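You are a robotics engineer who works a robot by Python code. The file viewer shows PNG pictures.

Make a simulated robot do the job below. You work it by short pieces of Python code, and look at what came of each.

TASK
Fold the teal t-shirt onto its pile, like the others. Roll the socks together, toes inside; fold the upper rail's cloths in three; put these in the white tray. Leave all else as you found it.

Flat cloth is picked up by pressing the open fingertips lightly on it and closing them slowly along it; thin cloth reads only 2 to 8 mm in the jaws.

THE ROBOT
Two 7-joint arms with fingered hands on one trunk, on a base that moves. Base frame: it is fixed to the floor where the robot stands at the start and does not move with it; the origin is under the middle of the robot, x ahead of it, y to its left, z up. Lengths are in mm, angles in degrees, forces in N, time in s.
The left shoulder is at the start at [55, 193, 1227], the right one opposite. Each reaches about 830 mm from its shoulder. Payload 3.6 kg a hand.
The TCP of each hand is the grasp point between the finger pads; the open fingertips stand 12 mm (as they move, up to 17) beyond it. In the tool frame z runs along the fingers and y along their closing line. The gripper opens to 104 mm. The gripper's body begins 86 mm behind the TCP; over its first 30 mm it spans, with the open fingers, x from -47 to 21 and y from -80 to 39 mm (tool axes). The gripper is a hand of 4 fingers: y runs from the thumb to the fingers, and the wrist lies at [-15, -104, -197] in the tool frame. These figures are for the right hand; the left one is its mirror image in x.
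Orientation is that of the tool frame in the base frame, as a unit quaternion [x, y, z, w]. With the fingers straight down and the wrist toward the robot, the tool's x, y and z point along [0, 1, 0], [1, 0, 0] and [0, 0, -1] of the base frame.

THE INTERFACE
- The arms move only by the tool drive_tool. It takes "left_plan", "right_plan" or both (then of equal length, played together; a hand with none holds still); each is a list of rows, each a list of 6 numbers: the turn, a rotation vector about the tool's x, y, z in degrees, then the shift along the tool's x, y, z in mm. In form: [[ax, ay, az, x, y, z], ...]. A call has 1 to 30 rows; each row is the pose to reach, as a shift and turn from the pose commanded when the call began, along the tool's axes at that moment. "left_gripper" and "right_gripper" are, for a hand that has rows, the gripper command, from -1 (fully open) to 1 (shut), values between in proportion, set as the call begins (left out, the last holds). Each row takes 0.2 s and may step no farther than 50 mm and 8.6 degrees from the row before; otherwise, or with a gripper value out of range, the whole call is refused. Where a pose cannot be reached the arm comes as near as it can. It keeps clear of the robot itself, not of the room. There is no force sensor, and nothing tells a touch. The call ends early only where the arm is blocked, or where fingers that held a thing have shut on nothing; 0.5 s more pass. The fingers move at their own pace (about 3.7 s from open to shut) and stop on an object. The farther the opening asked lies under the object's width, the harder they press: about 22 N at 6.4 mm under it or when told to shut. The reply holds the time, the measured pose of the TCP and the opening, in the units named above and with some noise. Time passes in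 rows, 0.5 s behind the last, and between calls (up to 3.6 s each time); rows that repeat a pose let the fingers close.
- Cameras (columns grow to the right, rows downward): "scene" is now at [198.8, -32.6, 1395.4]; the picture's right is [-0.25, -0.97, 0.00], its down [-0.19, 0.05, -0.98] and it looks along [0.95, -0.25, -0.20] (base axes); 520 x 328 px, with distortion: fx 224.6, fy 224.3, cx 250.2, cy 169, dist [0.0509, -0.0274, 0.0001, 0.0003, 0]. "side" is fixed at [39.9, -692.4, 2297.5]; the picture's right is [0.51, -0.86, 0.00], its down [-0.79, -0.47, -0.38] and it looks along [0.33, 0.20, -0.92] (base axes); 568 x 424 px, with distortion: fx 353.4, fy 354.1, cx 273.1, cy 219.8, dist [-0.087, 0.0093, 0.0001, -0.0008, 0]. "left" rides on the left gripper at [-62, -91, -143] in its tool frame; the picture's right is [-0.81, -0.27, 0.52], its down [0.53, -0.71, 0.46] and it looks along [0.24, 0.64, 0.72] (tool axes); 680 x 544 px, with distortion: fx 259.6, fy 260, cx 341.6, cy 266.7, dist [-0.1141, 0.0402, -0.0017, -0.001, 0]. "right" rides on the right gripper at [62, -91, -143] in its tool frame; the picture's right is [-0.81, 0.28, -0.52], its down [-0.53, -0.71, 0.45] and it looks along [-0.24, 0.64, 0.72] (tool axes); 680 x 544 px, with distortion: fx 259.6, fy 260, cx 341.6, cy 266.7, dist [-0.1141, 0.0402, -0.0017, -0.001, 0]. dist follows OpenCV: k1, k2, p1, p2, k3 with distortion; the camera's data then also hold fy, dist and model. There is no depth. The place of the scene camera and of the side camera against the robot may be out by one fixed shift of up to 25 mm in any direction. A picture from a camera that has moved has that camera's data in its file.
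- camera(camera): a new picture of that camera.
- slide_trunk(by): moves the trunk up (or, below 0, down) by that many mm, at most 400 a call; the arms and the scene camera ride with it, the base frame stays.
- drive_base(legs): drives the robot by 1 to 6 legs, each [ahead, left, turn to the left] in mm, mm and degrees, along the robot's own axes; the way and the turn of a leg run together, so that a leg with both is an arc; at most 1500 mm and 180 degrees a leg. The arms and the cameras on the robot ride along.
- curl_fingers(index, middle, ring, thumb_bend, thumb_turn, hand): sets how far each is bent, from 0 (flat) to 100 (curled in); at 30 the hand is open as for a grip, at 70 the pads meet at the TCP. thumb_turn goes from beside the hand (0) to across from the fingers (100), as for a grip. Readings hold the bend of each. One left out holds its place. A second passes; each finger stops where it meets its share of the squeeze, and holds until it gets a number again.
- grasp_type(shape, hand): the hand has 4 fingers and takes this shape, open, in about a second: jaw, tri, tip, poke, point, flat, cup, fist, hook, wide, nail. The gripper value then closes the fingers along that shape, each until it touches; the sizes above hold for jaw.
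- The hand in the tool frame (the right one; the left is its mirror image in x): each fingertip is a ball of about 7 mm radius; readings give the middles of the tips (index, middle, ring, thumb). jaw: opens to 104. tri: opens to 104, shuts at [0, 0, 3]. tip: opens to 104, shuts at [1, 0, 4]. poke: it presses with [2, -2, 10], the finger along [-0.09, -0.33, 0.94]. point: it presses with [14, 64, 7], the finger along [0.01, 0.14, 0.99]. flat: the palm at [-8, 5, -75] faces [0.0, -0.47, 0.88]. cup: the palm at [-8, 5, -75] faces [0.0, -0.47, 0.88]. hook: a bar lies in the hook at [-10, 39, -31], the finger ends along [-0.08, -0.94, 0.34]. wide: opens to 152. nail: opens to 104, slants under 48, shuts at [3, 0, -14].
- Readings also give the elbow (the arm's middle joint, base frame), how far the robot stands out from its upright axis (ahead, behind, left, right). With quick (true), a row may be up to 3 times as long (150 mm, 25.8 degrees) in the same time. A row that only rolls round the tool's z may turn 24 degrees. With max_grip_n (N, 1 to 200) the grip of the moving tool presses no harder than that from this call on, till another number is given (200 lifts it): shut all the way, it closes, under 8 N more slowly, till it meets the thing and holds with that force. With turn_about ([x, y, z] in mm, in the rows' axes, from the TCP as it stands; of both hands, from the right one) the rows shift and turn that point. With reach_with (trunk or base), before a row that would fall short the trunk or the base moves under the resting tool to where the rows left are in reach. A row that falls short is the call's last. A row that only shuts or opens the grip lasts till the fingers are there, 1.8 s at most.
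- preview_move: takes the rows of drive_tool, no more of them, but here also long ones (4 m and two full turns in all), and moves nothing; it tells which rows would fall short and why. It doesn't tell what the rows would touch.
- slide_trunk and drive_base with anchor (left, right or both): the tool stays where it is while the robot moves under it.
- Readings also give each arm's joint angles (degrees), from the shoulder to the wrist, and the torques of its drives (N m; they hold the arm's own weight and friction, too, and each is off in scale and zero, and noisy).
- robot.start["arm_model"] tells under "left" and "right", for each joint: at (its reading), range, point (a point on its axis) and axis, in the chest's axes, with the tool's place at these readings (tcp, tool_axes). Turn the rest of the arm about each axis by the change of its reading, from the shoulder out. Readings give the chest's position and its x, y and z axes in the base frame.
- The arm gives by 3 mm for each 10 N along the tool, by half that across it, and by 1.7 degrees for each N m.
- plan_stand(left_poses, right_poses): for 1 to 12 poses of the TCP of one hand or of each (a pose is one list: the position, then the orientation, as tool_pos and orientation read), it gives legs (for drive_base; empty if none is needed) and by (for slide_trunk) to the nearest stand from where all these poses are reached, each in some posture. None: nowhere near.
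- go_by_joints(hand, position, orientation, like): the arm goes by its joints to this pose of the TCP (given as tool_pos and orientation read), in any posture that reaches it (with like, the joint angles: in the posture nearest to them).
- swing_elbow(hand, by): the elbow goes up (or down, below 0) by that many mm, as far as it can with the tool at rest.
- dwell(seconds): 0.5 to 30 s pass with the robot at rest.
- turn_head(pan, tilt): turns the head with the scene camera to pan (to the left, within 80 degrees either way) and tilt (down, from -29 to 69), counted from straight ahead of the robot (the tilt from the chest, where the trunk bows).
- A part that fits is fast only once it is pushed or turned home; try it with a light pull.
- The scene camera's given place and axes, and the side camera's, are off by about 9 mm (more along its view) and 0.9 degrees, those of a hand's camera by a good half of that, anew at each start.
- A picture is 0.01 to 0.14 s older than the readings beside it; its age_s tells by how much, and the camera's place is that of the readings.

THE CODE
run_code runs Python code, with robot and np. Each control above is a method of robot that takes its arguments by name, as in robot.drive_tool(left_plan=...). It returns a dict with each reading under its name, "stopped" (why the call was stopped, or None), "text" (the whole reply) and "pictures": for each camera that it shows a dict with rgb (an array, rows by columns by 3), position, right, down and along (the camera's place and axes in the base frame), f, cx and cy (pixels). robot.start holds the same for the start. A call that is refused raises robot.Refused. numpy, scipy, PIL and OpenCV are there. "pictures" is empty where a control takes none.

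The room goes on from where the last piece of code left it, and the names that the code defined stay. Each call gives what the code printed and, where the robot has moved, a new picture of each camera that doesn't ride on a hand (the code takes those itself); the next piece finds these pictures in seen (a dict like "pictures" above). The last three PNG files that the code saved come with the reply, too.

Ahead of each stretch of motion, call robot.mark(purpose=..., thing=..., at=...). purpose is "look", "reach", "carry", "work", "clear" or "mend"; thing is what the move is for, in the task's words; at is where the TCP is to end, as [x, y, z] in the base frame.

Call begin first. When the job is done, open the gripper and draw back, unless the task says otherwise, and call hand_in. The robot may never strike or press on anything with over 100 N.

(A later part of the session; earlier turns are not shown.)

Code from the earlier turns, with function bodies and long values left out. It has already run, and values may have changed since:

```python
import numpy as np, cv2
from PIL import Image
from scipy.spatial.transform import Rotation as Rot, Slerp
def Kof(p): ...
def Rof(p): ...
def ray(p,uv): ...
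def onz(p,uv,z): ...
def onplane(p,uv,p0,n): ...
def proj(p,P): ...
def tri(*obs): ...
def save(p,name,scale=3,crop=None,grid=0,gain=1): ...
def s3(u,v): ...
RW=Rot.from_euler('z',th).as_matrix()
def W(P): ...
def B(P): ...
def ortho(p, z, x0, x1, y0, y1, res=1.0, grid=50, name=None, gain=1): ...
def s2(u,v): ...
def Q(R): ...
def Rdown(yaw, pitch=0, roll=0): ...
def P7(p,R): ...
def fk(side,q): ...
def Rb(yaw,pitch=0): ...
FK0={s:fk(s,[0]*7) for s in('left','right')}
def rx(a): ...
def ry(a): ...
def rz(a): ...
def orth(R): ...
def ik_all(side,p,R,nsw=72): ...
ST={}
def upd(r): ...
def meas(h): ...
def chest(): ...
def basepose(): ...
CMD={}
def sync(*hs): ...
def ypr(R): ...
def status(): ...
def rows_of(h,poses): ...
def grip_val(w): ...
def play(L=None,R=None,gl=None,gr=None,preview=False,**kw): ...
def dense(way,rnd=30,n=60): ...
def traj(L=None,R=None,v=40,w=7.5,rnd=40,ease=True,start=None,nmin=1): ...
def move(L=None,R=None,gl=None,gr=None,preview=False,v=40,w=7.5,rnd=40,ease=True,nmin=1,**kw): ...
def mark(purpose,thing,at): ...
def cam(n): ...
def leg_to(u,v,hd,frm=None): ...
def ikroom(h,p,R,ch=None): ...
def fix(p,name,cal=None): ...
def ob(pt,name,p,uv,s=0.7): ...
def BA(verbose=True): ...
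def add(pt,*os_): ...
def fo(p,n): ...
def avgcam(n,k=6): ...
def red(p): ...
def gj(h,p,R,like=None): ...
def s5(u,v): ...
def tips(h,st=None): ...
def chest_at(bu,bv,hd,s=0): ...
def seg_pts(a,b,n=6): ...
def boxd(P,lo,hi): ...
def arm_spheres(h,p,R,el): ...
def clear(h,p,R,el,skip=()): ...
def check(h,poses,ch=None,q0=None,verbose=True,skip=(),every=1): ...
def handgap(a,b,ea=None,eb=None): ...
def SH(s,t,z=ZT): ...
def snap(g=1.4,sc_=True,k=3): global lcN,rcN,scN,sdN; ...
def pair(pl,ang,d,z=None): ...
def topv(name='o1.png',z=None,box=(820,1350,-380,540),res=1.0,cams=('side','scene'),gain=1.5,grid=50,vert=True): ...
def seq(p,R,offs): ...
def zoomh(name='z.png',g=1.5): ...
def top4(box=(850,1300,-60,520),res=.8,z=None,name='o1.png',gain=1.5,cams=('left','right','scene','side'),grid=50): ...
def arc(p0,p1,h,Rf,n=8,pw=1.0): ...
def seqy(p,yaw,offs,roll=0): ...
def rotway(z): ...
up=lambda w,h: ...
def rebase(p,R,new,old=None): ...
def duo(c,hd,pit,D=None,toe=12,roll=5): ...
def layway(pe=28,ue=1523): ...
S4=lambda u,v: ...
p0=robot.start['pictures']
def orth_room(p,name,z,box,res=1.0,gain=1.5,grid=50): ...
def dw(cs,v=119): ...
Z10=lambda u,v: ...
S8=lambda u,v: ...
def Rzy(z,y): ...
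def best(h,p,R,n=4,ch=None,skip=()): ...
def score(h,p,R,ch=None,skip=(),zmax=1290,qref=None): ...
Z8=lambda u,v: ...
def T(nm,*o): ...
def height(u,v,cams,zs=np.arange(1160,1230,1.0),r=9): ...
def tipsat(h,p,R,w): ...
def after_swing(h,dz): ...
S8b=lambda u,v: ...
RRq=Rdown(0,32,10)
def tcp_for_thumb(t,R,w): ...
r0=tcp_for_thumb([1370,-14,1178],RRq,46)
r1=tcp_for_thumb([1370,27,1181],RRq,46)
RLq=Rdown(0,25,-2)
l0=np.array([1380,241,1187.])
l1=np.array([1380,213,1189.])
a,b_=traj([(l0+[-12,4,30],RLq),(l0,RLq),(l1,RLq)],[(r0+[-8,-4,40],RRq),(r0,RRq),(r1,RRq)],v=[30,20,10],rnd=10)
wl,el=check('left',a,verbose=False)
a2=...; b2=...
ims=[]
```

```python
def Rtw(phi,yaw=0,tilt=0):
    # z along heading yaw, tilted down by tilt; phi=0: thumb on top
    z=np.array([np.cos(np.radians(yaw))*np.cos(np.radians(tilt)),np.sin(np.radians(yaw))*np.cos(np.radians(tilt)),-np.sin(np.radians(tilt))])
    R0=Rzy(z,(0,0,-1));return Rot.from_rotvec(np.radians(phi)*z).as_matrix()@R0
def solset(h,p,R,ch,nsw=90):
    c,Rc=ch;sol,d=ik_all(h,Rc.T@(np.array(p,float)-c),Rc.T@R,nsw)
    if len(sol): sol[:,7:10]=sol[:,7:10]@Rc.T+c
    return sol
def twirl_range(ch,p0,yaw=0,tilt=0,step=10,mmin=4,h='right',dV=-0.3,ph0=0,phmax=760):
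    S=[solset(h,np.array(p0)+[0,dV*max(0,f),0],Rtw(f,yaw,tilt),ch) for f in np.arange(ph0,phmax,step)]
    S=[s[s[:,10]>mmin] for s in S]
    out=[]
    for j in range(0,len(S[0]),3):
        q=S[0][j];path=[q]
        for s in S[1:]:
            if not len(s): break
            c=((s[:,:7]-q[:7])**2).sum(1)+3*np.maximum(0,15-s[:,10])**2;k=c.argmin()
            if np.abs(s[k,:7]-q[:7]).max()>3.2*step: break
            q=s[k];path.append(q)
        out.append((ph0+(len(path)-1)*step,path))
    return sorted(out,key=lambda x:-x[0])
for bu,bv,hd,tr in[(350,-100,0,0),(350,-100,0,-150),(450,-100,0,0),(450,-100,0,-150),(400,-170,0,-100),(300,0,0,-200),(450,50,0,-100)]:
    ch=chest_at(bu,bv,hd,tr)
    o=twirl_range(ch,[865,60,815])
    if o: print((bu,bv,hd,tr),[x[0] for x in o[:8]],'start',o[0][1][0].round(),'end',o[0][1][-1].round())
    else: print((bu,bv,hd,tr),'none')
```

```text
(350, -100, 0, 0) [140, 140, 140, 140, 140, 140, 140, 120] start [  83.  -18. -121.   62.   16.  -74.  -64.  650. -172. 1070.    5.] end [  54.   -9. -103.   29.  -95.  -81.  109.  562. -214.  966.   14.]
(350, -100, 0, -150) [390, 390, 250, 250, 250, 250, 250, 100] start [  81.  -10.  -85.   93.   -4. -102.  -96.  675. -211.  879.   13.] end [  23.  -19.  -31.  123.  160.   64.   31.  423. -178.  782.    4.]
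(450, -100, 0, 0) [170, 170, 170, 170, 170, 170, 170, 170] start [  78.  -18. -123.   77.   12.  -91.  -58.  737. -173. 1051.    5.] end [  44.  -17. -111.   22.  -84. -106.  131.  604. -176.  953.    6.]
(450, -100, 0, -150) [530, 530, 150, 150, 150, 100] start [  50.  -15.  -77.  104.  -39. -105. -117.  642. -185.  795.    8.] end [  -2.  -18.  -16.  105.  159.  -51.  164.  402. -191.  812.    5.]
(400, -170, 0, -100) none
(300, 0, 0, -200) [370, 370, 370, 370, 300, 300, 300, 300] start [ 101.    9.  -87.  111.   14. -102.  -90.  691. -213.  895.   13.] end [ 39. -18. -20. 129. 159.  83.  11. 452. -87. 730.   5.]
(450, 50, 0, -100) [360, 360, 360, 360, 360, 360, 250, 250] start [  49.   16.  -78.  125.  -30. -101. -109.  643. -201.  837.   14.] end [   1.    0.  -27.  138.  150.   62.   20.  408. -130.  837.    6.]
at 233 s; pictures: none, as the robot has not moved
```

```python
import itertools,time
def bodyd(P,bu,bv,ch):
    A=np.array([bu,bv,650.]);C=ch[0];d=C-A;t=np.clip(((P-A)@d)/(d@d),0,1);return np.linalg.norm(P-(A+t[...,None]*d),axis=-1)
def twirl2(base,p0,yaw,tilt,ph0,step=15,h='right',dV=-0.33,span=560,mmin=5):
    ch=chest_at(*base);S=[]
    for f in np.arange(0,span,step):
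        p=np.array(p0)+[0,dV*min(f,400),0];R=Rtw(ph0+f,yaw,tilt);s=solset(h,p,R,ch,72)
        if len(s):
            wr=p+R@[-15,-104,-197];el=s[:,7:10]
            ok=(s[:,10]>mmin)&(bodyd(el,base[0],base[1],ch)>185)&(bodyd(el*.45+wr*.55,base[0],base[1],ch)>190)
            s=s[ok]
        if not len(s): break
        S.append(s)
    if not S: return []
    out=[]
    for j in range(0,len(S[0]),2):
        q=S[0][j];path=[q];mx=0
        for s in S[1:]:
            c=((s[:,:7]-q[:7])**2).sum(1)+3*np.maximum(0,15-s[:,10])**2;k=c.argmin();dq=np.abs(s[k,:7]-q[:7]).max()
            if dq>2.3*step: break
            q=s[k];path.append(q);mx=max(mx,dq)
        out.append(((len(path)-1)*step,np.array(path),mx))
    return sorted(out,key=lambda x:-x[0])
t0=time.time();res=[]
for bu,dv,hd,tr,ph0 in itertools.product((300,380,460,540),(-60,40,140,240,340),(-45,-20,0,20),(0,-150),(0,180)):
    base=(bu,dv,hd,tr)
    o=twirl2(base,[855,60,815],0,0,ph0)
    if o and o[0][0]>=300: res.append((o[0][0],sum(x[0]>=300 for x in o),base,ph0,o[0][1],o[0][2]))
    if time.time()-t0>200: print('cut');break
res.sort(key=lambda x:-x[0])
for r in res[:30]: print(r[:4],round(r[5]),'q5',r[4][[0,len(r[4])//2,-1],4].round(),'q6',r[4][[0,len(r[4])//2,-1],5].round(),'q7',r[4][[0,len(r[4])//2,-1],6].round())
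print(time.time()-t0)
```

```text
(495, 2, (380, 40, 20, 0), 0) 31 q5 [-34.  77. 152.] q6 [-80.  88. -64.] q7 [-101.   12.  159.]
(495, 6, (380, 140, 20, 0), 0) 27 q5 [-30.  67. 157.] q6 [-74.  70. -70.] q7 [-94.  19. 166.]
(495, 5, (460, 140, -20, 0), 0) 34 q5 [-19. 101. 156.] q6 [-79.  96. -65.] q7 [-84.  14. 163.]
(495, 3, (460, 140, 0, 0), 0) 30 q5 [-35.  88. 156.] q6 [-75.  93. -68.] q7 [-101.   13.  163.]
(480, 7, (380, 240, 0, 0), 0) 32 q5 [-19. 101. 157.] q6 [-50.  95. -68.] q7 [-130.   15.  161.]
(480, 8, (380, 240, 20, 0), 0) 31 q5 [-29.  53. 154.] q6 [-63.  64. -75.] q7 [-85.  25. 164.]
(480, 3, (380, 340, 0, 0), 0) 30 q5 [ -3.  88. 156.] q6 [-39.  79. -88.] q7 [-141.   24.  163.]
(480, 4, (460, 240, -20, 0), 0) 34 q5 [-19.  92. 157.] q6 [-49.  90. -67.] q7 [-137.   13.  160.]
(480, 7, (460, 240, 0, 0), 0) 31 q5 [-32.  61. 153.] q6 [-61.  72. -72.] q7 [-101.   19.  163.]
(480, 3, (460, 340, -20, 0), 0) 32 q5 [ -7. 104. 154.] q6 [-39.  92. -85.] q7 [-135.   24.  164.]
(480, 6, (460, 340, 0, 0), 0) 23 q5 [-31.  55. 156.] q6 [-47.  62. -86.] q7 [-90.  32. 165.]
(480, 1, (460, 340, 20, 0), 0) 34 q5 [-46.  39. 156.] q6 [-45.  58. -95.] q7 [-76.  47. 166.]
(480, 9, (540, 240, -45, 0), 0) 34 q5 [-21.  78. 154.] q6 [-59.  78. -71.] q7 [-93.  16. 163.]
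(480, 6, (540, 240, -20, 0), 0) 26 q5 [-34.  60. 153.] q6 [-61.  73. -71.] q7 [-103.   19.  162.]
(480, 5, (540, 240, 0, 0), 0) 29 q5 [-46.  49. 155.] q6 [-62.  72. -77.] q7 [-95.  27. 160.]
(480, 4, (540, 240, 20, 0), 0) 26 q5 [-59.  52. 155.] q6 [-49.  78. -87.] q7 [-92.  31. 161.]
(480, 5, (540, 340, -20, 0), 0) 33 q5 [-31.  55. 156.] q6 [-45.  64. -85.] q7 [-97.  31. 165.]
(480, 4, (540, 340, 20, 0), 0) 22 q5 [-60.  60. 158.] q6 [ -29.   77. -101.] q7 [-82.  40. 164.]
(390, 2, (460, 140, 20, 0), 0) 34 q5 [-44.  21. 147.] q6 [-73.  83.  15.] q7 [-98.  -1.  97.]
(375, 9, (380, 240, -20, -150), 0) 33 q5 [ 11. -87.  24.] q6 [-72. -95. -84.] q7 [-46. 144. 166.]
(375, 4, (460, 240, 20, 0), 0) 30 q5 [-43.  38. 152.] q6 [-62.  88.  13.] q7 [-88.   1.  87.]
(360, 5, (300, -60, 0, -150), 0) 22 q5 [ -5.  38. 150.] q6 [-97.  58.  82.] q7 [-102.  -51.   30.]
(360, 6, (300, -60, 20, -150), 0) 33 q5 [-10.  39. 149.] q6 [-106.   57.   82.] q7 [-101.  -53.   26.]
(360, 4, (380, 40, 0, 0), 0) 29 q5 [-17.  28. 152.] q6 [-83.  83.  53.] q7 [-86. -25.  43.]
(360, 7, (380, 340, 20, 0), 0) 34 q5 [-33.  14. 156.] q6 [-47.  85.  16.] q7 [-75.  15.  87.]
(360, 8, (540, 340, -45, 0), 0) 20 q5 [-22.  55. 159.] q6 [-44.  93.  21.] q7 [-86.   1.  92.]
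(360, 5, (540, 340, 0, 0), 0) 27 q5 [-47.  22. 148.] q6 [-48.  89.  13.] q7 [-81.   7.  79.]
(345, 5, (300, 40, 0, -150), 0) 21 q5 [  8.  22. 148.] q6 [-96.  47.  80.] q7 [-88. -33.  11.]
(345, 3, (300, 40, 20, -150), 0) 21 q5 [-10.  27. 151.] q6 [-102.   48.   81.] q7 [-107.  -35.   11.]
(345, 9, (300, 140, 0, 0), 0) 26 q5 [ -6.  -7. 157.] q6 [-68.  84.  47.] q7 [-76.  -2.  17.]
4.076819896697998
at 233 s; pictures: none, as the robot has not moved
```

```python
def Rlean(yaw,lean,pitch=0,ldir=0):
    # hand with closing direction 'yaw', its top leaning back (away from heading ldir) by lean
    ax=np.array([np.sin(np.radians(ldir)),-np.cos(np.radians(ldir)),0]);return Rot.from_rotvec(np.radians(lean)*ax).as_matrix()@Rdown(yaw,pitch,0)
print(Rlean(90,30)[:,2]*100)
for bs in[(600,-130,0,0),(620,-110,0,0),(580,-150,0,0)]:
    ch=chest_at(*bs);print(bs)
    for nm,P in{'A':{'right':[((1218,-240,812),Rlean(85,30)),((1225,-150,910),Rlean(92,30)),((1230,-78,818),Rlean(100,30))],
                      'left':[((1030,-303,812),Rlean(-60,10)),((1025,-160,910),Rlean(-85,10)),((1022,-32,818),Rlean(-110,10))]},
                'B':{'left':[((1218,-240,812),Rlean(-95,30)),((1225,-150,910),Rlean(-88,30)),((1230,-78,818),Rlean(-80,30))],
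                      'right':[((1030,-303,812),Rlean(120,10)),((1025,-160,910),Rlean(92,10)),((1022,-32,818),Rlean(62,10))]}}.items():
        o={h:[score(h,np.array(p,float),R,ch,skip=('table',),zmax=1400) for p,R in P[h]] for h in P}
        print(' ',nm,{h:[round(x[0]) for x in o[h]] for h in o},[round(handgap((np.array(l[0],float),l[1]),(np.array(r[0],float),r[1]),None if a[1] is None else a[1][7:10],None if b[1] is None else b[1][7:10])) for l,r,a,b in zip(P['left'],P['right'],o['left'],o['right'])])
```

```text
[ 50.    0.  -86.6]
(600, -130, 0, 0)
  A {'right': [94, 1, 63], 'left': [62, 61, 89]} [3, 54, 113]
  B {'left': [51, 8, 91], 'right': [103, 60, 80]} [102, 43, 19]
(620, -110, 0, 0)
  A {'right': [94, 1, 63], 'left': [56, 56, 79]} [3, 54, 113]
  B {'left': [51, 8, 91], 'right': [95, 50, 68]} [102, 47, 19]
(580, -150, 0, 0)
  A {'right': [94, 1, 46], 'left': [68, 67, 99]} [3, 54, 113]
  B {'left': [50, 8, 91], 'right': [108, 71, 81]} [102, 40, 19]
at 233 s; pictures: none, as the robot has not moved
```

```python
NB=(605,-130,0)
ch=chest_at(*NB,0)
st={h:rebase(*CMD[h],NB) for h in('left','right')}
print(st['left'][0],st['right'][0])
RLc=Rlean(-95,40,4);RRt=Rlean(118,8,0)
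hl=np.array([1208,-238,858.]);hr=np.array([1030,-303,858.])
WL=[(np.array([1125,25,1235.]),Rdown(-5,36,0)),(np.array([1085,-40,1060.]),Rlean(-35,36)),(np.array([1130,-160,915.]),Rlean(-75,40,4)),(hl,RLc)]
WR=[(np.array([1125,-250,1250.]),Rdown(5,36,0)),(np.array([1065,-300,1080.]),Rlean(35,28)),(np.array([1030,-325,930.]),Rlean(95,12)),(hr,RRt)]
a,b_=traj(WL,WR,v=46,w=8.2,rnd=60,start=st)
wl,el=check('left',a,ch,every=3,skip=('table',));wr_,er=check('right',b_,ch,every=3,skip=('table',))
print(len(a),wl,wr_,min(handgap(x,y,e1,e2) for x,y,e1,e2 in zip(a,b_,el,er)))
print(leg_to(*NB))
```

```text
[1466.   436.1 1250. ] [1470.1  173.1 1270. ]
left 0 [1452.1  419.3 1249.4] [-0.4 32.2 -0. ] NO IK d 716
left 1 [1424.2  385.7 1248.2] [-0.8 32.5 -0. ] NO IK d 675
left 2 [1396.3  352.2 1246.9] [-1.2 32.8 -0. ] NO IK d 635
l 3 [1368.  319. 1246.] [-2. 33. -0.] d 595 q [110.  29.  -2.  30.  37. -55. -31.] el [ 936.  214. 1245.] m 28 clr 49 up 0
l 6 [1285.  218. 1242.] [-3. 34. -0.] d 478 q [ 83.  30.  -0.  86.  33. -76.  -3.] el [ 912.  219. 1119.] m 39 clr 104 tray 4
l 9 [1201.  117. 1238.] [-4. 35. -0.] d 369 q [ 74.  28.  -4. 116.  28. -90.  14.] el [ 897.  207. 1078.] m 25 clr 129 shelf 4
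l 12 [1124.   22. 1212.] [-9. 36.  2.] d 277 q [  70.   26.  -15.  137.   22. -101.   26.] el [ 891.  191. 1056.] m 7 clr 127 orange 4
l 15 [1094.  -28. 1093.] [-35.  31.  19.] d 250 q [ 52.  35. -27. 142.  19. -80.  18.] el [ 814.  232. 1011.] m 2 clr 91 shelf 4
l 18 [1098.  -74. 1019.] [-53.  25.  29.] d 286 q [ 47.  35. -36. 135.  17. -64.   3.] el [793. 226. 994.] m 9 clr 91 shelf 4
l 21 [1115. -120.  963.] [-69.  19.  36.] d 341 q [ 50.  32. -45. 122.  21. -53. -13.] el [807. 209. 991.] m 22 clr 105 shelf 4
l 24 [1144. -172.  909.] [-83.  11.  40.] d 412 q [ 64.  29. -62. 105.  30. -41. -24.] el [ 861.  190. 1021.] m 39 clr 127 shelf 3
l 27 [1208. -238.  858.] [-96.  -0.  40.] d 523 q [ 79.  12. -75.  71.  57. -33. -55.] el [ 925.  101. 1060.] m 35 clr 76 shelf 0
right 0 [1456.   155.8 1269.2] [ 0.  32.2  0. ] NO IK d 774
right 1 [1427.8  121.3 1267.5] [ 0.4 32.5  0. ] NO IK d 729
right 2 [1399.6   86.7 1265.9] [ 0.8 32.8  0. ] NO IK d 685
right 3 [1371.4   52.1 1264.3] [ 1.3 33.1  0. ] NO IK d 642
r 6 [1287.  -52. 1259.] [ 3. 34.  0.] d 513 q [133.   7. -93.  75.  42. -68.  77.] el [ 957. -330. 1333.] m 30 clr 104 orange 4
r 9 [1202. -155. 1254.] [ 4. 35.  0.] d 391 q [135.  31. -92. 110.  40. -76.  83.] el [ 923. -460. 1334.] m 34 clr 101 orange 4
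r 12 [1121. -251. 1227.] [ 9. 35. -2.] d 284 q [134.  56. -90. 135.  40. -75.  79.] el [ 847. -566. 1299.] m 9 clr 114 orange 4
r 15 [1077. -290. 1112.] [ 33.  26. -15.] d 248 q [ 128.   74. -103.  143.   35.  -52.   57.] el [ 774. -614. 1252.] m 1 clr 105 shelf 4
r 18 [1055. -307. 1037.] [ 55.  16. -18.] d 281 q [ 136.   79. -123.  136.   54.  -30.   18.] el [ 748. -623. 1247.] m 8 clr 113 shelf 4
r 21 [1042. -317.  980.] [ 76.   6. -16.] d 334 q [ 125.   75. -117.  124.   97.  -31.  -41.] el [ 768. -618. 1236.] m 20 clr 133 shelf 4
r 24 [1032. -319.  922.] [ 98.  -2. -11.] d 388 q [ 108.   67. -104.  111.  111.  -47.  -72.] el [ 811. -598. 1208.] m 33 clr 127 shelf 0
r 27 [1030. -303.  858.] [118.  -4.  -7.] d 439 q [ 94.  55. -96.  98. 111. -59. -90.] el [ 855. -561. 1162.] m 46 clr 88 shelf 0
28 [-1, np.float64(49.02693743542949)] [-1, np.float64(88.35793422165546)] 78.17628790214232
[-124.34918904312732, -200.89693472066782, 0.20000000000000284]
at 233 s; pictures: none, as the robot has not moved
```

```python
def ride(p,R,new,old=None):
    o=basepose() if old is None else np.array(old,float);Rz=rz(np.radians(new[2]-o[2]))
    return Rz@(np.array(p)-[o[0],o[1],0])+[new[0],new[1],0],Rz@R
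NB=(600,-130,0);ch=chest_at(*NB,0)
st={h:ride(*CMD[h],NB) for h in('left','right')}
WL=[(np.array([1122,25,1235.]),Rdown(-5,24,0)),(np.array([1112,-20,1070.]),Rlean(-30,18)),(np.array([1125,-150,920.]),Rlean(-72,34,4)),(hl,RLc)]
WR=[(np.array([1120,-245,1250.]),Rdown(8,24,0)),(np.array([1100,-290,1080.]),Rlean(38,14)),(np.array([1045,-320,930.]),Rlean(95,10)),(hr,RRt)]
a,b_=traj(WL,WR,v=46,w=8.2,rnd=50,start=st)
wl,el=check('left',a,ch,every=3,skip=('table',));wr_,er=check('right',b_,ch,every=3,skip=('table',))
print(len(a),wl,wr_,min(handgap(x,y,e1,e2) for x,y,e1,e2 in zip(a,b_,el,er)))
```

```text
l 0 [1190.   36. 1247.] [-1. 30.  0.] d 370 q [  82.   19.  -15.  116.   17. -103.   22.] el [ 930.  154. 1102.] m 12 clr 130 orange 4
l 3 [1118.    9. 1175.] [-15.  21.   4.] d 312 q [  79.   36.  -27.  129.   39. -100.   35.] el [ 889.  236. 1106.] m 15 clr 95 orange 4
l 6 [1114.  -32. 1061.] [-34.  16.  11.] d 317 q [ 62.  33. -29. 128.  36. -86.  15.] el [ 848.  221. 1036.] m 16 clr 49 shelf 4
l 9 [1118.  -85.  996.] [-54.  17.  21.] d 338 q [ 53.  28. -33. 123.  31. -71.  -7.] el [821. 194. 994.] m 21 clr 68 shelf 4
l 12 [1127. -140.  933.] [-74.  14.  31.] d 384 q [ 58.  30. -51. 112.  33. -51. -19.] el [ 834.  200. 1008.] m 32 clr 112 shelf 4
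l 15 [1194. -223.  868.] [-93.   2.  39.] d 504 q [ 73.  15. -66.  78.  50. -38. -52.] el [ 902.  115. 1038.] m 38 clr 83 shelf 0
r 0 [1194. -228. 1265.] [ 2. 30. -0.] d 388 q [132.  42. -84. 111.  48. -77.  71.] el [ 895. -508. 1313.] m 33 clr 115 orange 4
r 3 [1113. -261. 1188.] [20. 20. -4.] d 320 q [124.  58. -79. 127.  60. -70.  54.] el [ 841. -573. 1269.] m 17 clr 85 orange 4
r 6 [1094. -292. 1070.] [43. 10. -9.] d 329 q [115.  68. -89. 125.  68. -49.  21.] el [ 803. -600. 1234.] m 19 clr 61 shelf 4
r 9 [1073. -305. 1006.] [ 67.   5. -11.] d 359 q [110.  70. -94. 118.  92. -42. -24.] el [ 794. -605. 1220.] m 26 clr 88 shelf 4
r 12 [1051. -315.  943.] [ 91.   0. -10.] d 396 q [102.  66. -93. 109. 108. -49. -62.] el [ 808. -596. 1197.] m 35 clr 113 shelf 2
r 15 [1033. -306.  870.] [114.  -3.  -8.] d 437 q [ 90.  56. -88.  98. 109. -61. -86.] el [ 840. -566. 1153.] m 46 clr 90 shelf 0
17 [np.float64(10.517705443987097), np.float64(49.279540250740865)] [np.float64(16.53560785455329), np.float64(61.15545785427662)] 73.60745393222655
at 233 s; pictures: none, as the robot has not moved
```

```python
mark('reach','socks',hr)
r=upd(robot.drive_base(legs=[leg_to(*NB)]));sync();print(r['stopped'],basepose())
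upd(robot.turn_head(pan=0,tilt=36))
a,b_=traj(WL,WR,v=46,w=8.2,rnd=50)
wl,el=check('left',a,verbose=False,skip=('table',));wr_,er=check('right',b_,verbose=False,skip=('table',));print(wl,wr_)
if min(wl[1],wr_[1])>25:
    play(a,b_,gl=grip_val(25),gr=grip_val(25))
status();snap()
```

```text
None [ 599.1 -126.7    0.4]
[np.float64(11.16610743480905), np.float64(49.22369688945332)] [np.float64(16.830146978731023), np.float64(61.044680273682744)]
t 241.8 stopped: None base [ 598.9 -127.     0.4] chest [ 636.5 -127.6 1235.2] pitch 22.4 trunk [-456.0, 80.0] out [640.0, 260.0, 290.0, 500.0]
  left [1208.2 -238.4  858.4] [-96.5  -0.1  39.6] w 22.6 elbow [ 905.4   86.3 1042. ] q [73.9, 8.3, -65.3, 67.3, 56.2, -37.7, -63.8] cmd-meas [-0.2  0.4 -0.4]
  right [1030.2 -303.   858.3] [117.7  -3.8  -7.2] w 25.3 elbow [ 853.4 -556.4 1170. ] q [97.4, 54.5, -99.7, 96.0, 114.2, -57.8, -92.0] cmd-meas [-0.2  0.  -0.3]
at 242 s; pictures: scene, side, h.png, scene.png
```

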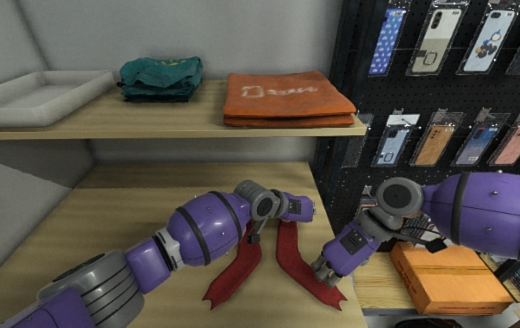

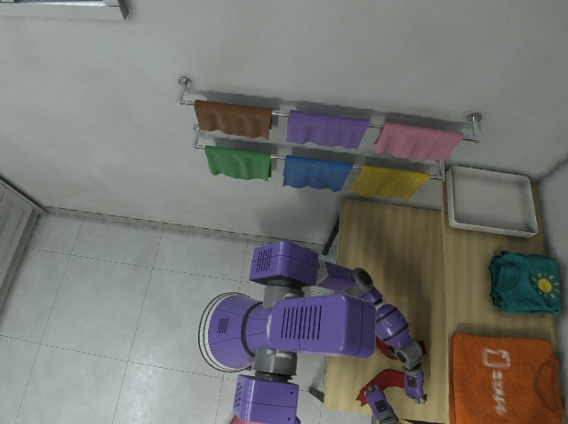

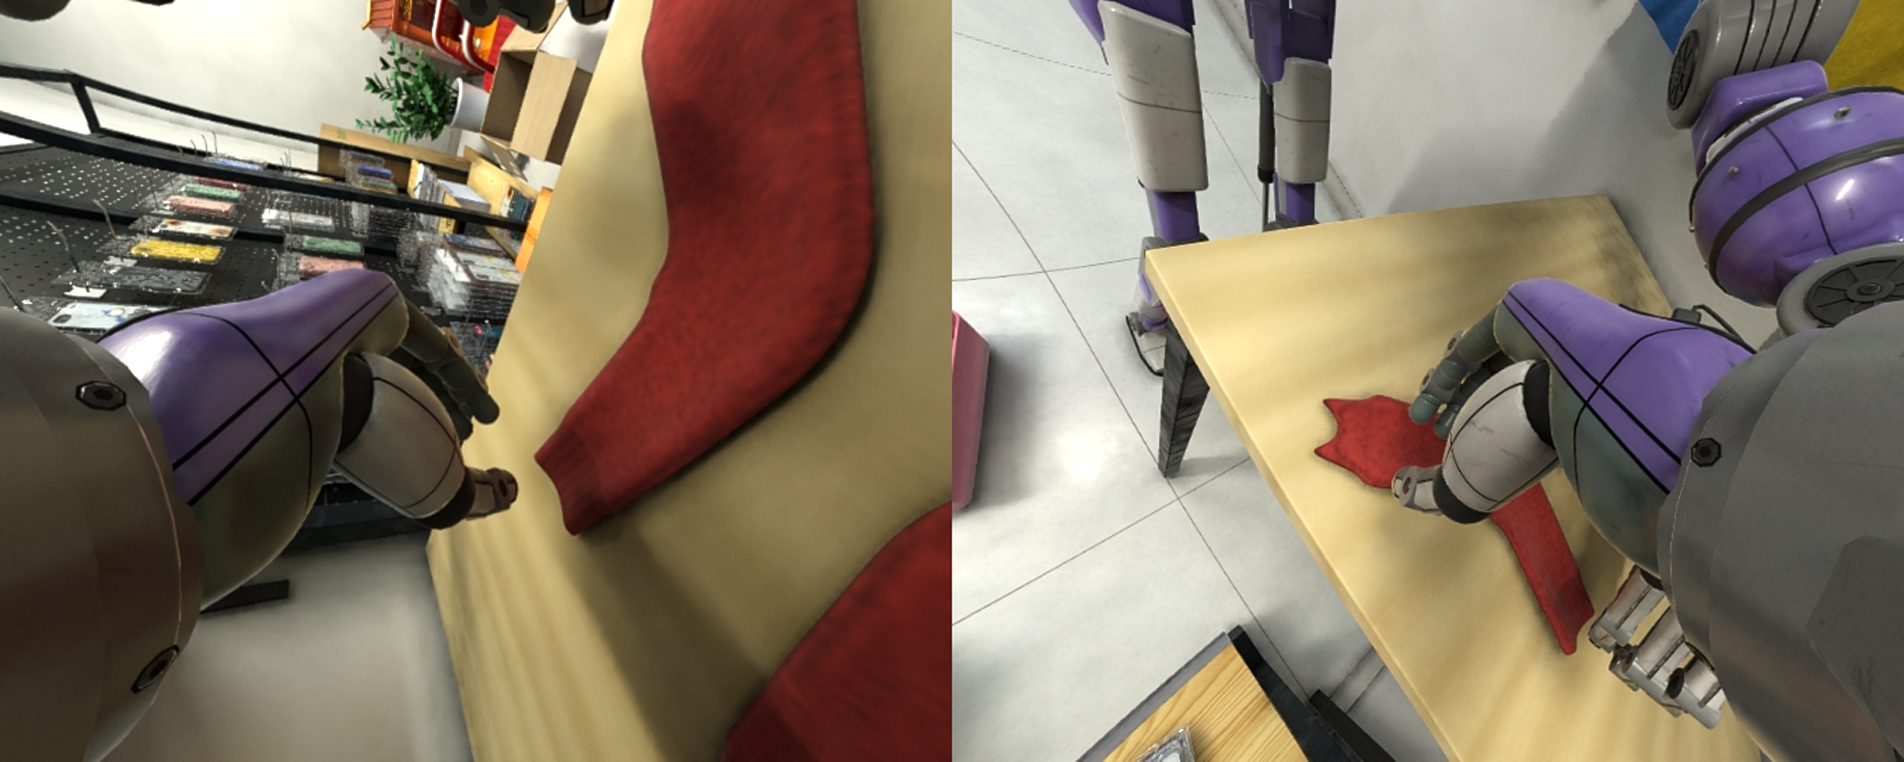

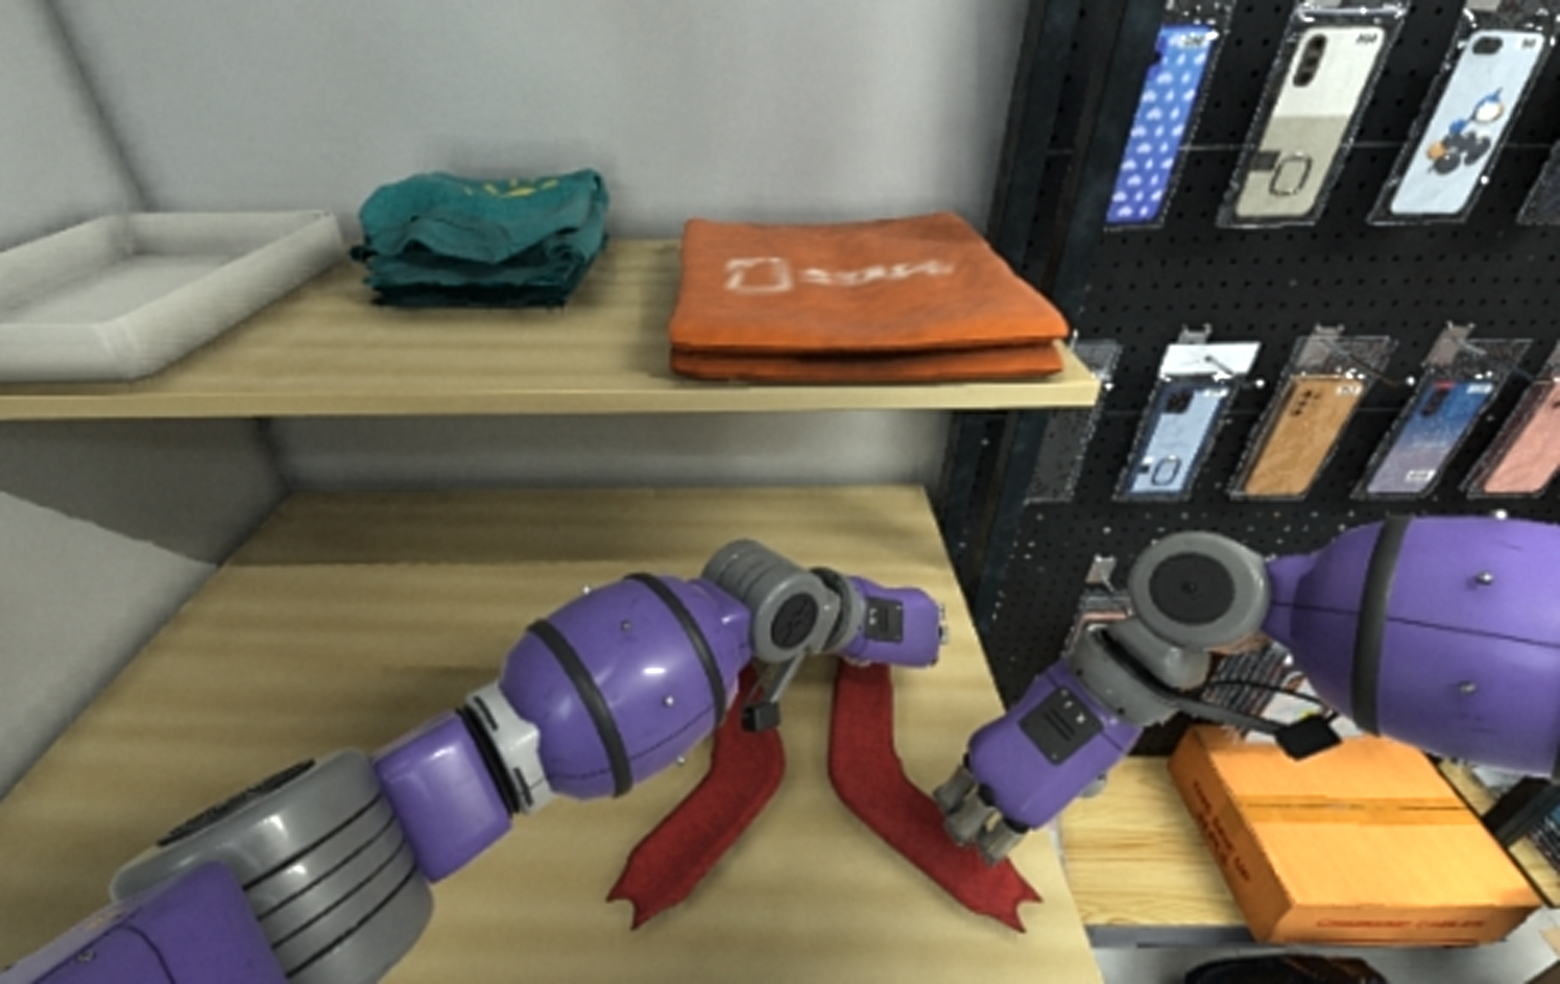

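```python
def quad(box,z=803,res=0.6,gain=1.6,cams=('left','right','scene','side'),grid=25,name='o1.png',cols=2):
    P={'left':lcN,'right':rcN,'scene':scN,'side':sdN}
    ims=[orth_room(P[c],c,z,box,res,gain,grid) for c in cams]
    rows=[np.hstack(ims[i:i+cols]) for i in range(0,len(ims),cols)]
    Image.fromarray(np.vstack(rows)).save(name)
quad((960,1280,-360,20),res=0.5,grid=50)
sc=fix(scN,'scene');sd=fix(sdN,'side');lc=fix(lcN,'left');rc=fix(rcN,'right')
HL=lambda u,v:((u+.5)/1.4-.5,(v+.5)/1.4-.5)
HR=lambda u,v:((u-952+.5)/1.4-.5,(v+.5)/1.4-.5)
T('cuff R',(lc,HL(535,458)),(rc,HR(1570,654)))
T('cuff L',(lc,HL(577,534)),(rc,HR(1592,612)))
T('toe a',(rc,HR(1314,452)),(sc,s3(1042,900)))
T('toe b',(rc,HR(1324,401)),(sc,s3(1023,932)))
```

```text
cuff R [1242.1 -252.   804.2] [2.4 2.4]
cuff L [1251.4 -203.9  798.3] [0.2 0.2]
toe a [1006.9 -329.9  799. ] [1.4 1.4]
toe b [ 984.7 -308.6  799.9] [1.6 1.6]
at 242 s; pictures: o1.png
```

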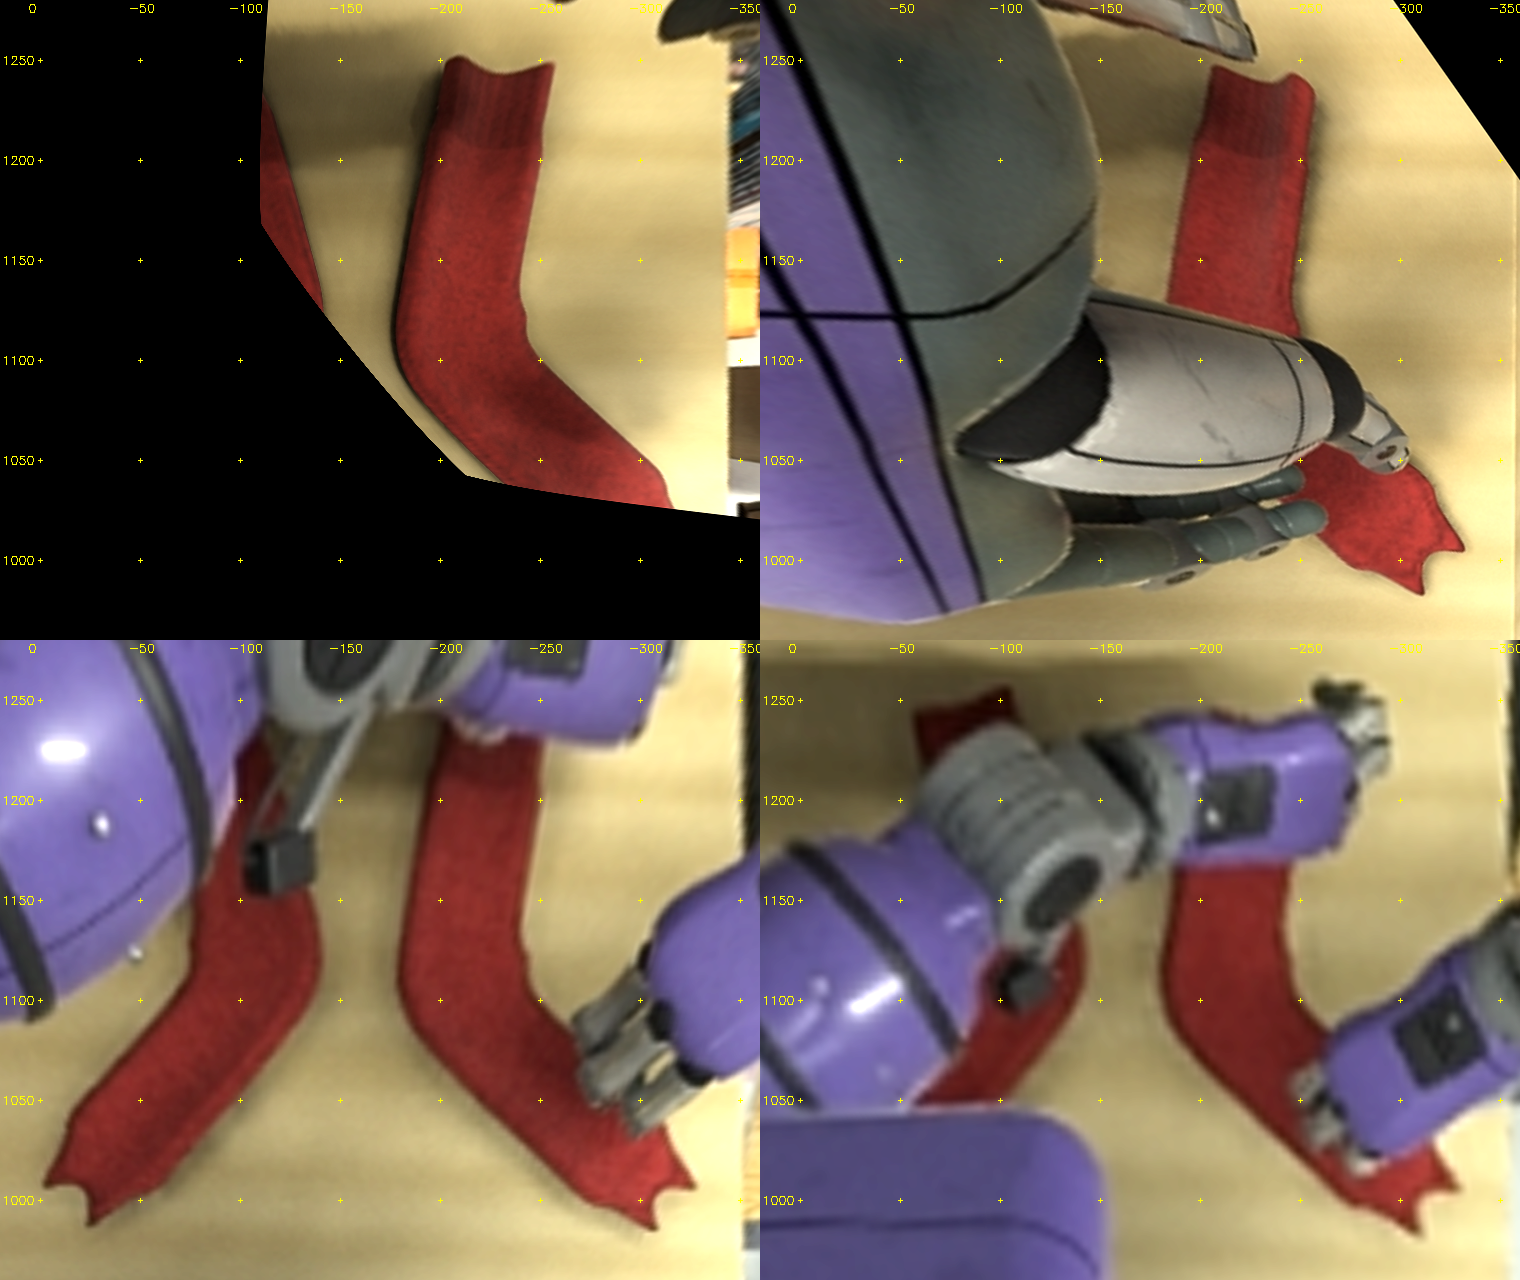

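```python
A_=np.array([(1007,-329),(985,-308),(1243,-253),(1245,-203),(1108,-244),(1110,-180),(1045,-308)],float)
B_=np.array([(1007,-2),(987,-25),(1243,-58),(1256,-104),(1112,-75),(1120,-140),(1043,-15)],float)
ca,cb=A_.mean(0),B_.mean(0);u,s,vt=np.linalg.svd((B_-cb).T@(A_-ca));M=u@vt
mir=lambda p:np.r_[M@(np.array(p[:2])-ca)+cb,p[2:]]
print(np.linalg.det(M),np.array([mir(x) for x in A_])-B_)
def tz(h,R,w):
    sg=1 if h=='right' else -1;y=w/2+7
    return np.array([(R@np.array(t))[2]-7 for t in([6*sg,y,4.2],[-11*sg,y,3.8],[-27*sg,y+1,0.2],[0,-y-1,3.2])])
RLc=Rlean(-97,40,5);RRt=Rlean(124,6,4)
print(tz('left',RLc,23),tz('right',RRt,25))
pl=np.array([1220,-241,809.]);pr=np.array([1038,-298,808.5])
print(tipsat('left',pl,RLc,23),tipsat('right',pr,RRt,25))
mark('reach','socks',pr)
a,b_=traj([(pl+[0,0,16],RLc),(pl,RLc)],[(pr+[0,0,16],RRt),(pr,RRt)],v=[20,8],rnd=5)
play(a,b_)
print(meas('left')[0],meas('right')[0])
play([(pl,RLc)]*6,[(pr,RRt)]*6,gl=1,gr=1)
status();snap()
```

```text
-0.9999999999999999 [[-2.   1.5]
 [-2.1  1.7]
 [ 3.7  2.4]
 [-2.9 -1.3]
 [ 1.  -1.3]
 [ 0.6  0.1]
 [ 1.7 -3.1]]
[-14.3  -3.1   9.9  -9.2] [-11.5  -9.6  -4.6 -10.4]
[array([1215., -259.,  802.]), array([1228., -261.,  813.]), array([1238., -264.,  826.]), array([1225., -222.,  807.])] [array([1022., -285.,  804.]), array([1036., -275.,  806.]), array([1049., -266.,  811.]), array([1050., -315.,  805.])]
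[1219.9 -243.1  814. ] [1037.7 -297.5  812.6]
t 246.3 stopped: None base [ 598.9 -127.     0.4] chest [ 635.1 -127.6 1235.6] pitch 22.3 trunk [-456.0, 80.0] out [650.0, 260.0, 260.0, 470.0]
  left [1220.5 -244.9  815.7] [-98.4  -0.2  40.1] w 0.0 elbow [ 904.    54.4 1040. ] q [73.3, 2.5, -65.3, 51.8, 68.1, -31.7, -82.0] cmd-meas [-0.5  3.9 -6.7]
  right [1037.7 -297.5  812.4] [124.2   0.8  -5.1] w 0.0 elbow [ 876.7 -523.9 1139. ] q [91.5, 46.1, -99.0, 80.1, 121.5, -63.6, -107.3] cmd-meas [ 0.3 -0.5 -3.9]
at 246 s; pictures: scene, side, h.png, scene.png
```

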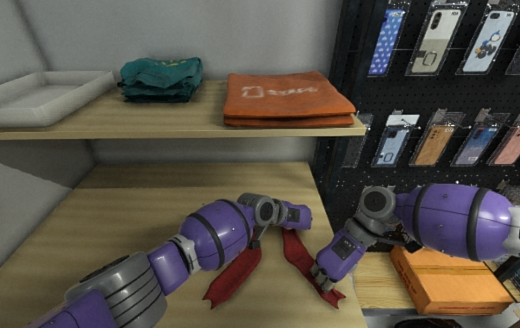

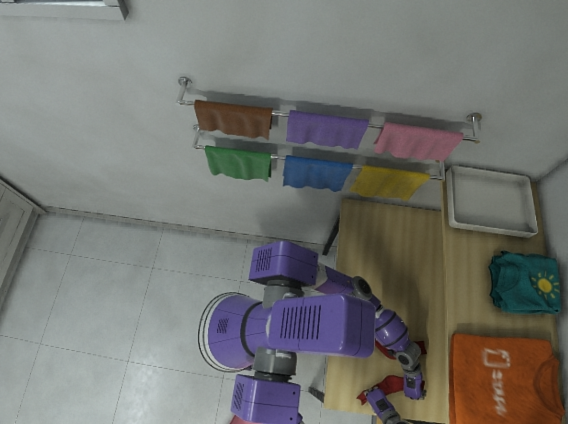

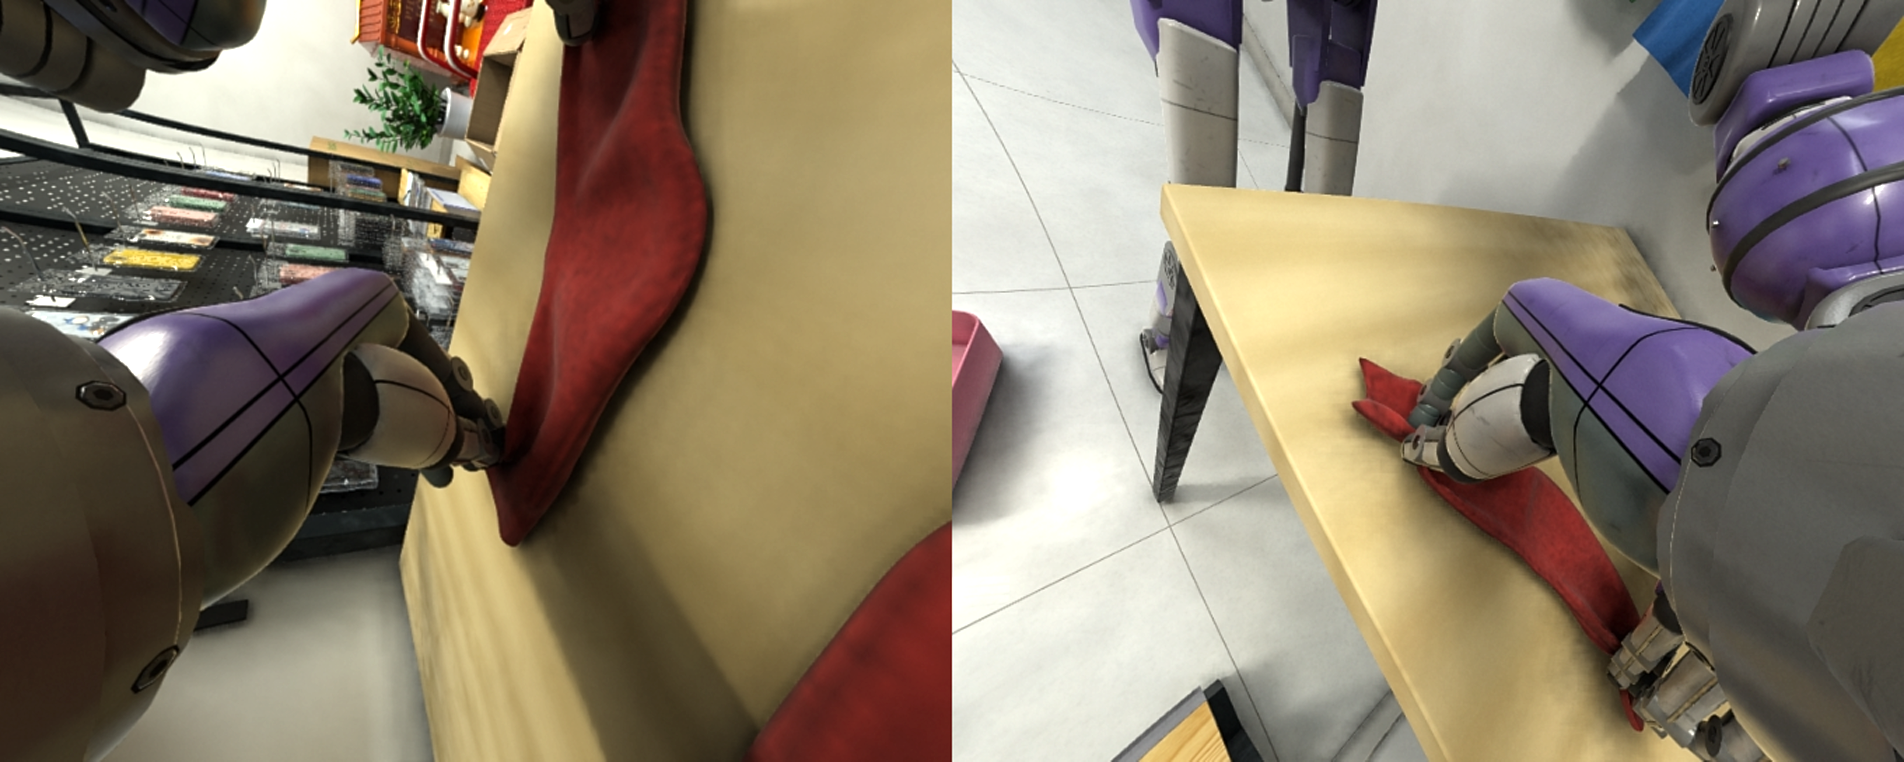

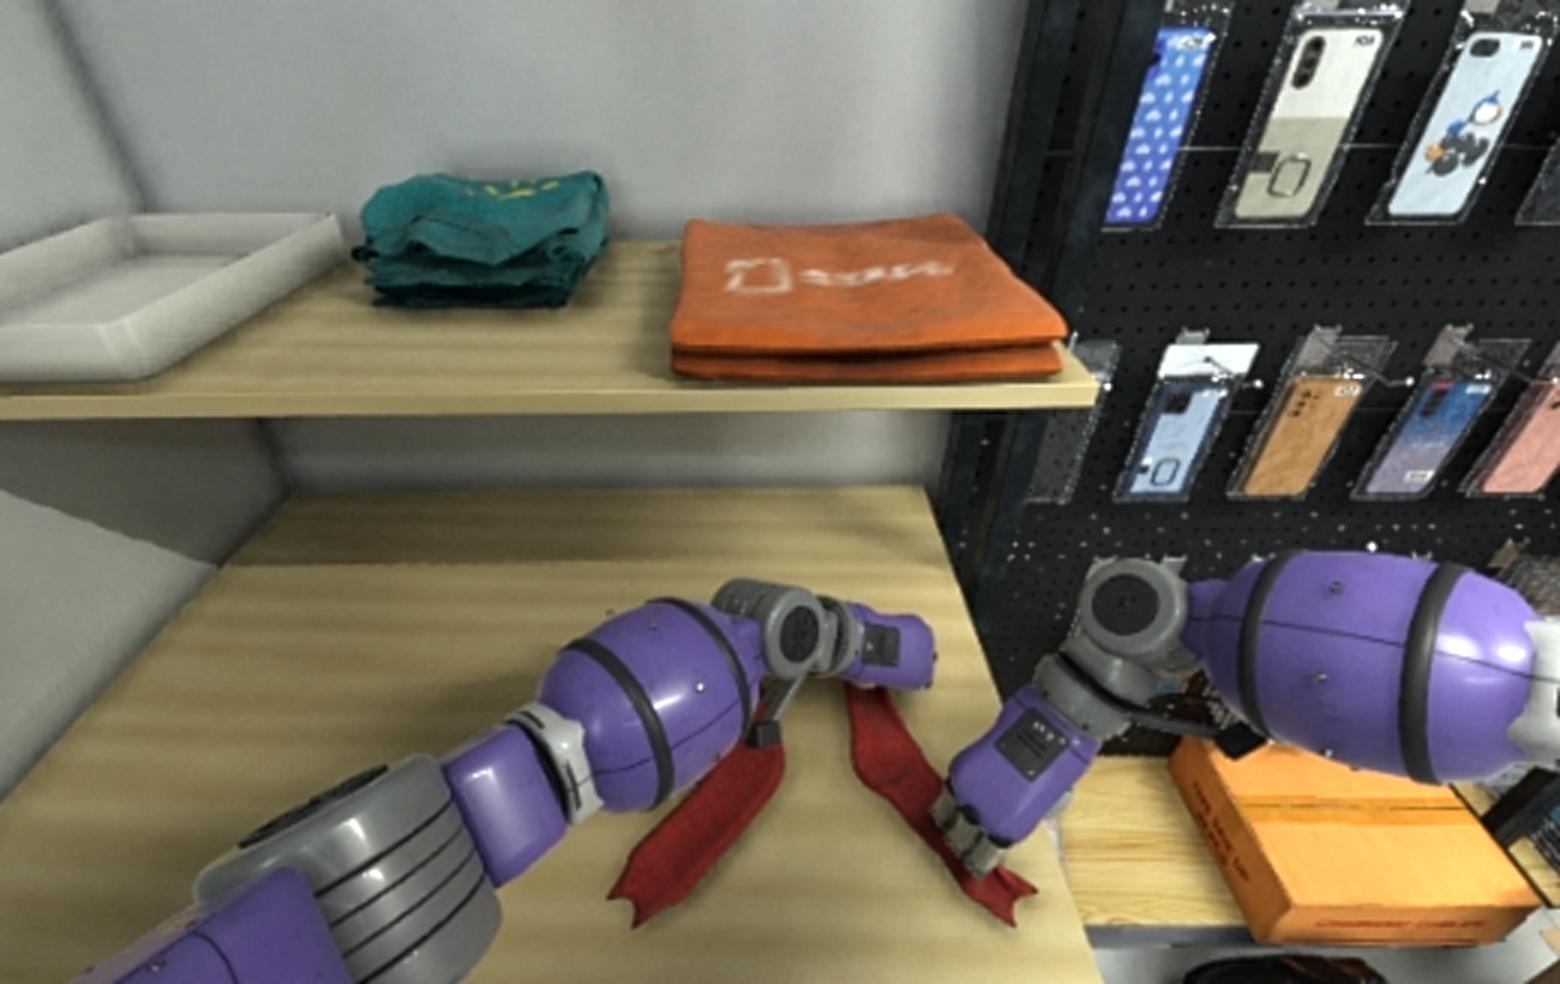

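```python
V3=lambda *x:np.array(x,float)
WL=[(V3(1217,-232,865),Rlean(-94,40,5)),(V3(1213,-198,902),Rlean(-88,43,5)),(V3(1211,-165,900),Rlean(-82,43,5))]
WR=[(V3(1038,-278,865),Rlean(115,6,4)),(V3(1031,-205,902),Rlean(98,6,4)),(V3(1028,-132,900),Rlean(82,6,4))]
a,b_=traj(WL,WR,v=26,rnd=30)
wl,el=check('left',a,verbose=False,skip=('table',));wr_,er=check('right',b_,verbose=False,skip=('table',));print(len(a),wl,wr_,min(handgap(x,y,e1,e2) for x,y,e1,e2 in zip(a,b_,el,er)))
mark('carry','socks',[1040,-41,820])
play(a,b_)
status();snap()
```

```text
10 [np.float64(26.929478110325732), np.float64(65.61378855455301)] [np.float64(32.096294189567345), np.float64(73.47768963048438)] 12.193095150528151
t 248.8 stopped: None base [ 598.9 -127.     0.4] chest [ 636.5 -127.7 1234.8] pitch 22.5 trunk [-456.0, 80.0] out [640.0, 260.0, 360.0, 450.0]
  left [1211.3 -165.2  901.5] [-87.5   9.2  43.3] w 0.0 elbow [ 873.7  158.1 1025. ] q [66.9, 21.5, -56.8, 85.4, 48.3, -35.0, -51.7] cmd-meas [-0.3  0.2 -1.5]
  right [1028.8 -132.3  900.6] [82.4  5.1 -6.2] w 0.0 elbow [ 908.1 -503.4 1193. ] q [107.0, 41.2, -110.0, 112.4, 77.2, -27.6, -10.0] cmd-meas [-0.8  0.3 -0.6]
at 249 s; pictures: scene, side, h.png, scene.png
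```

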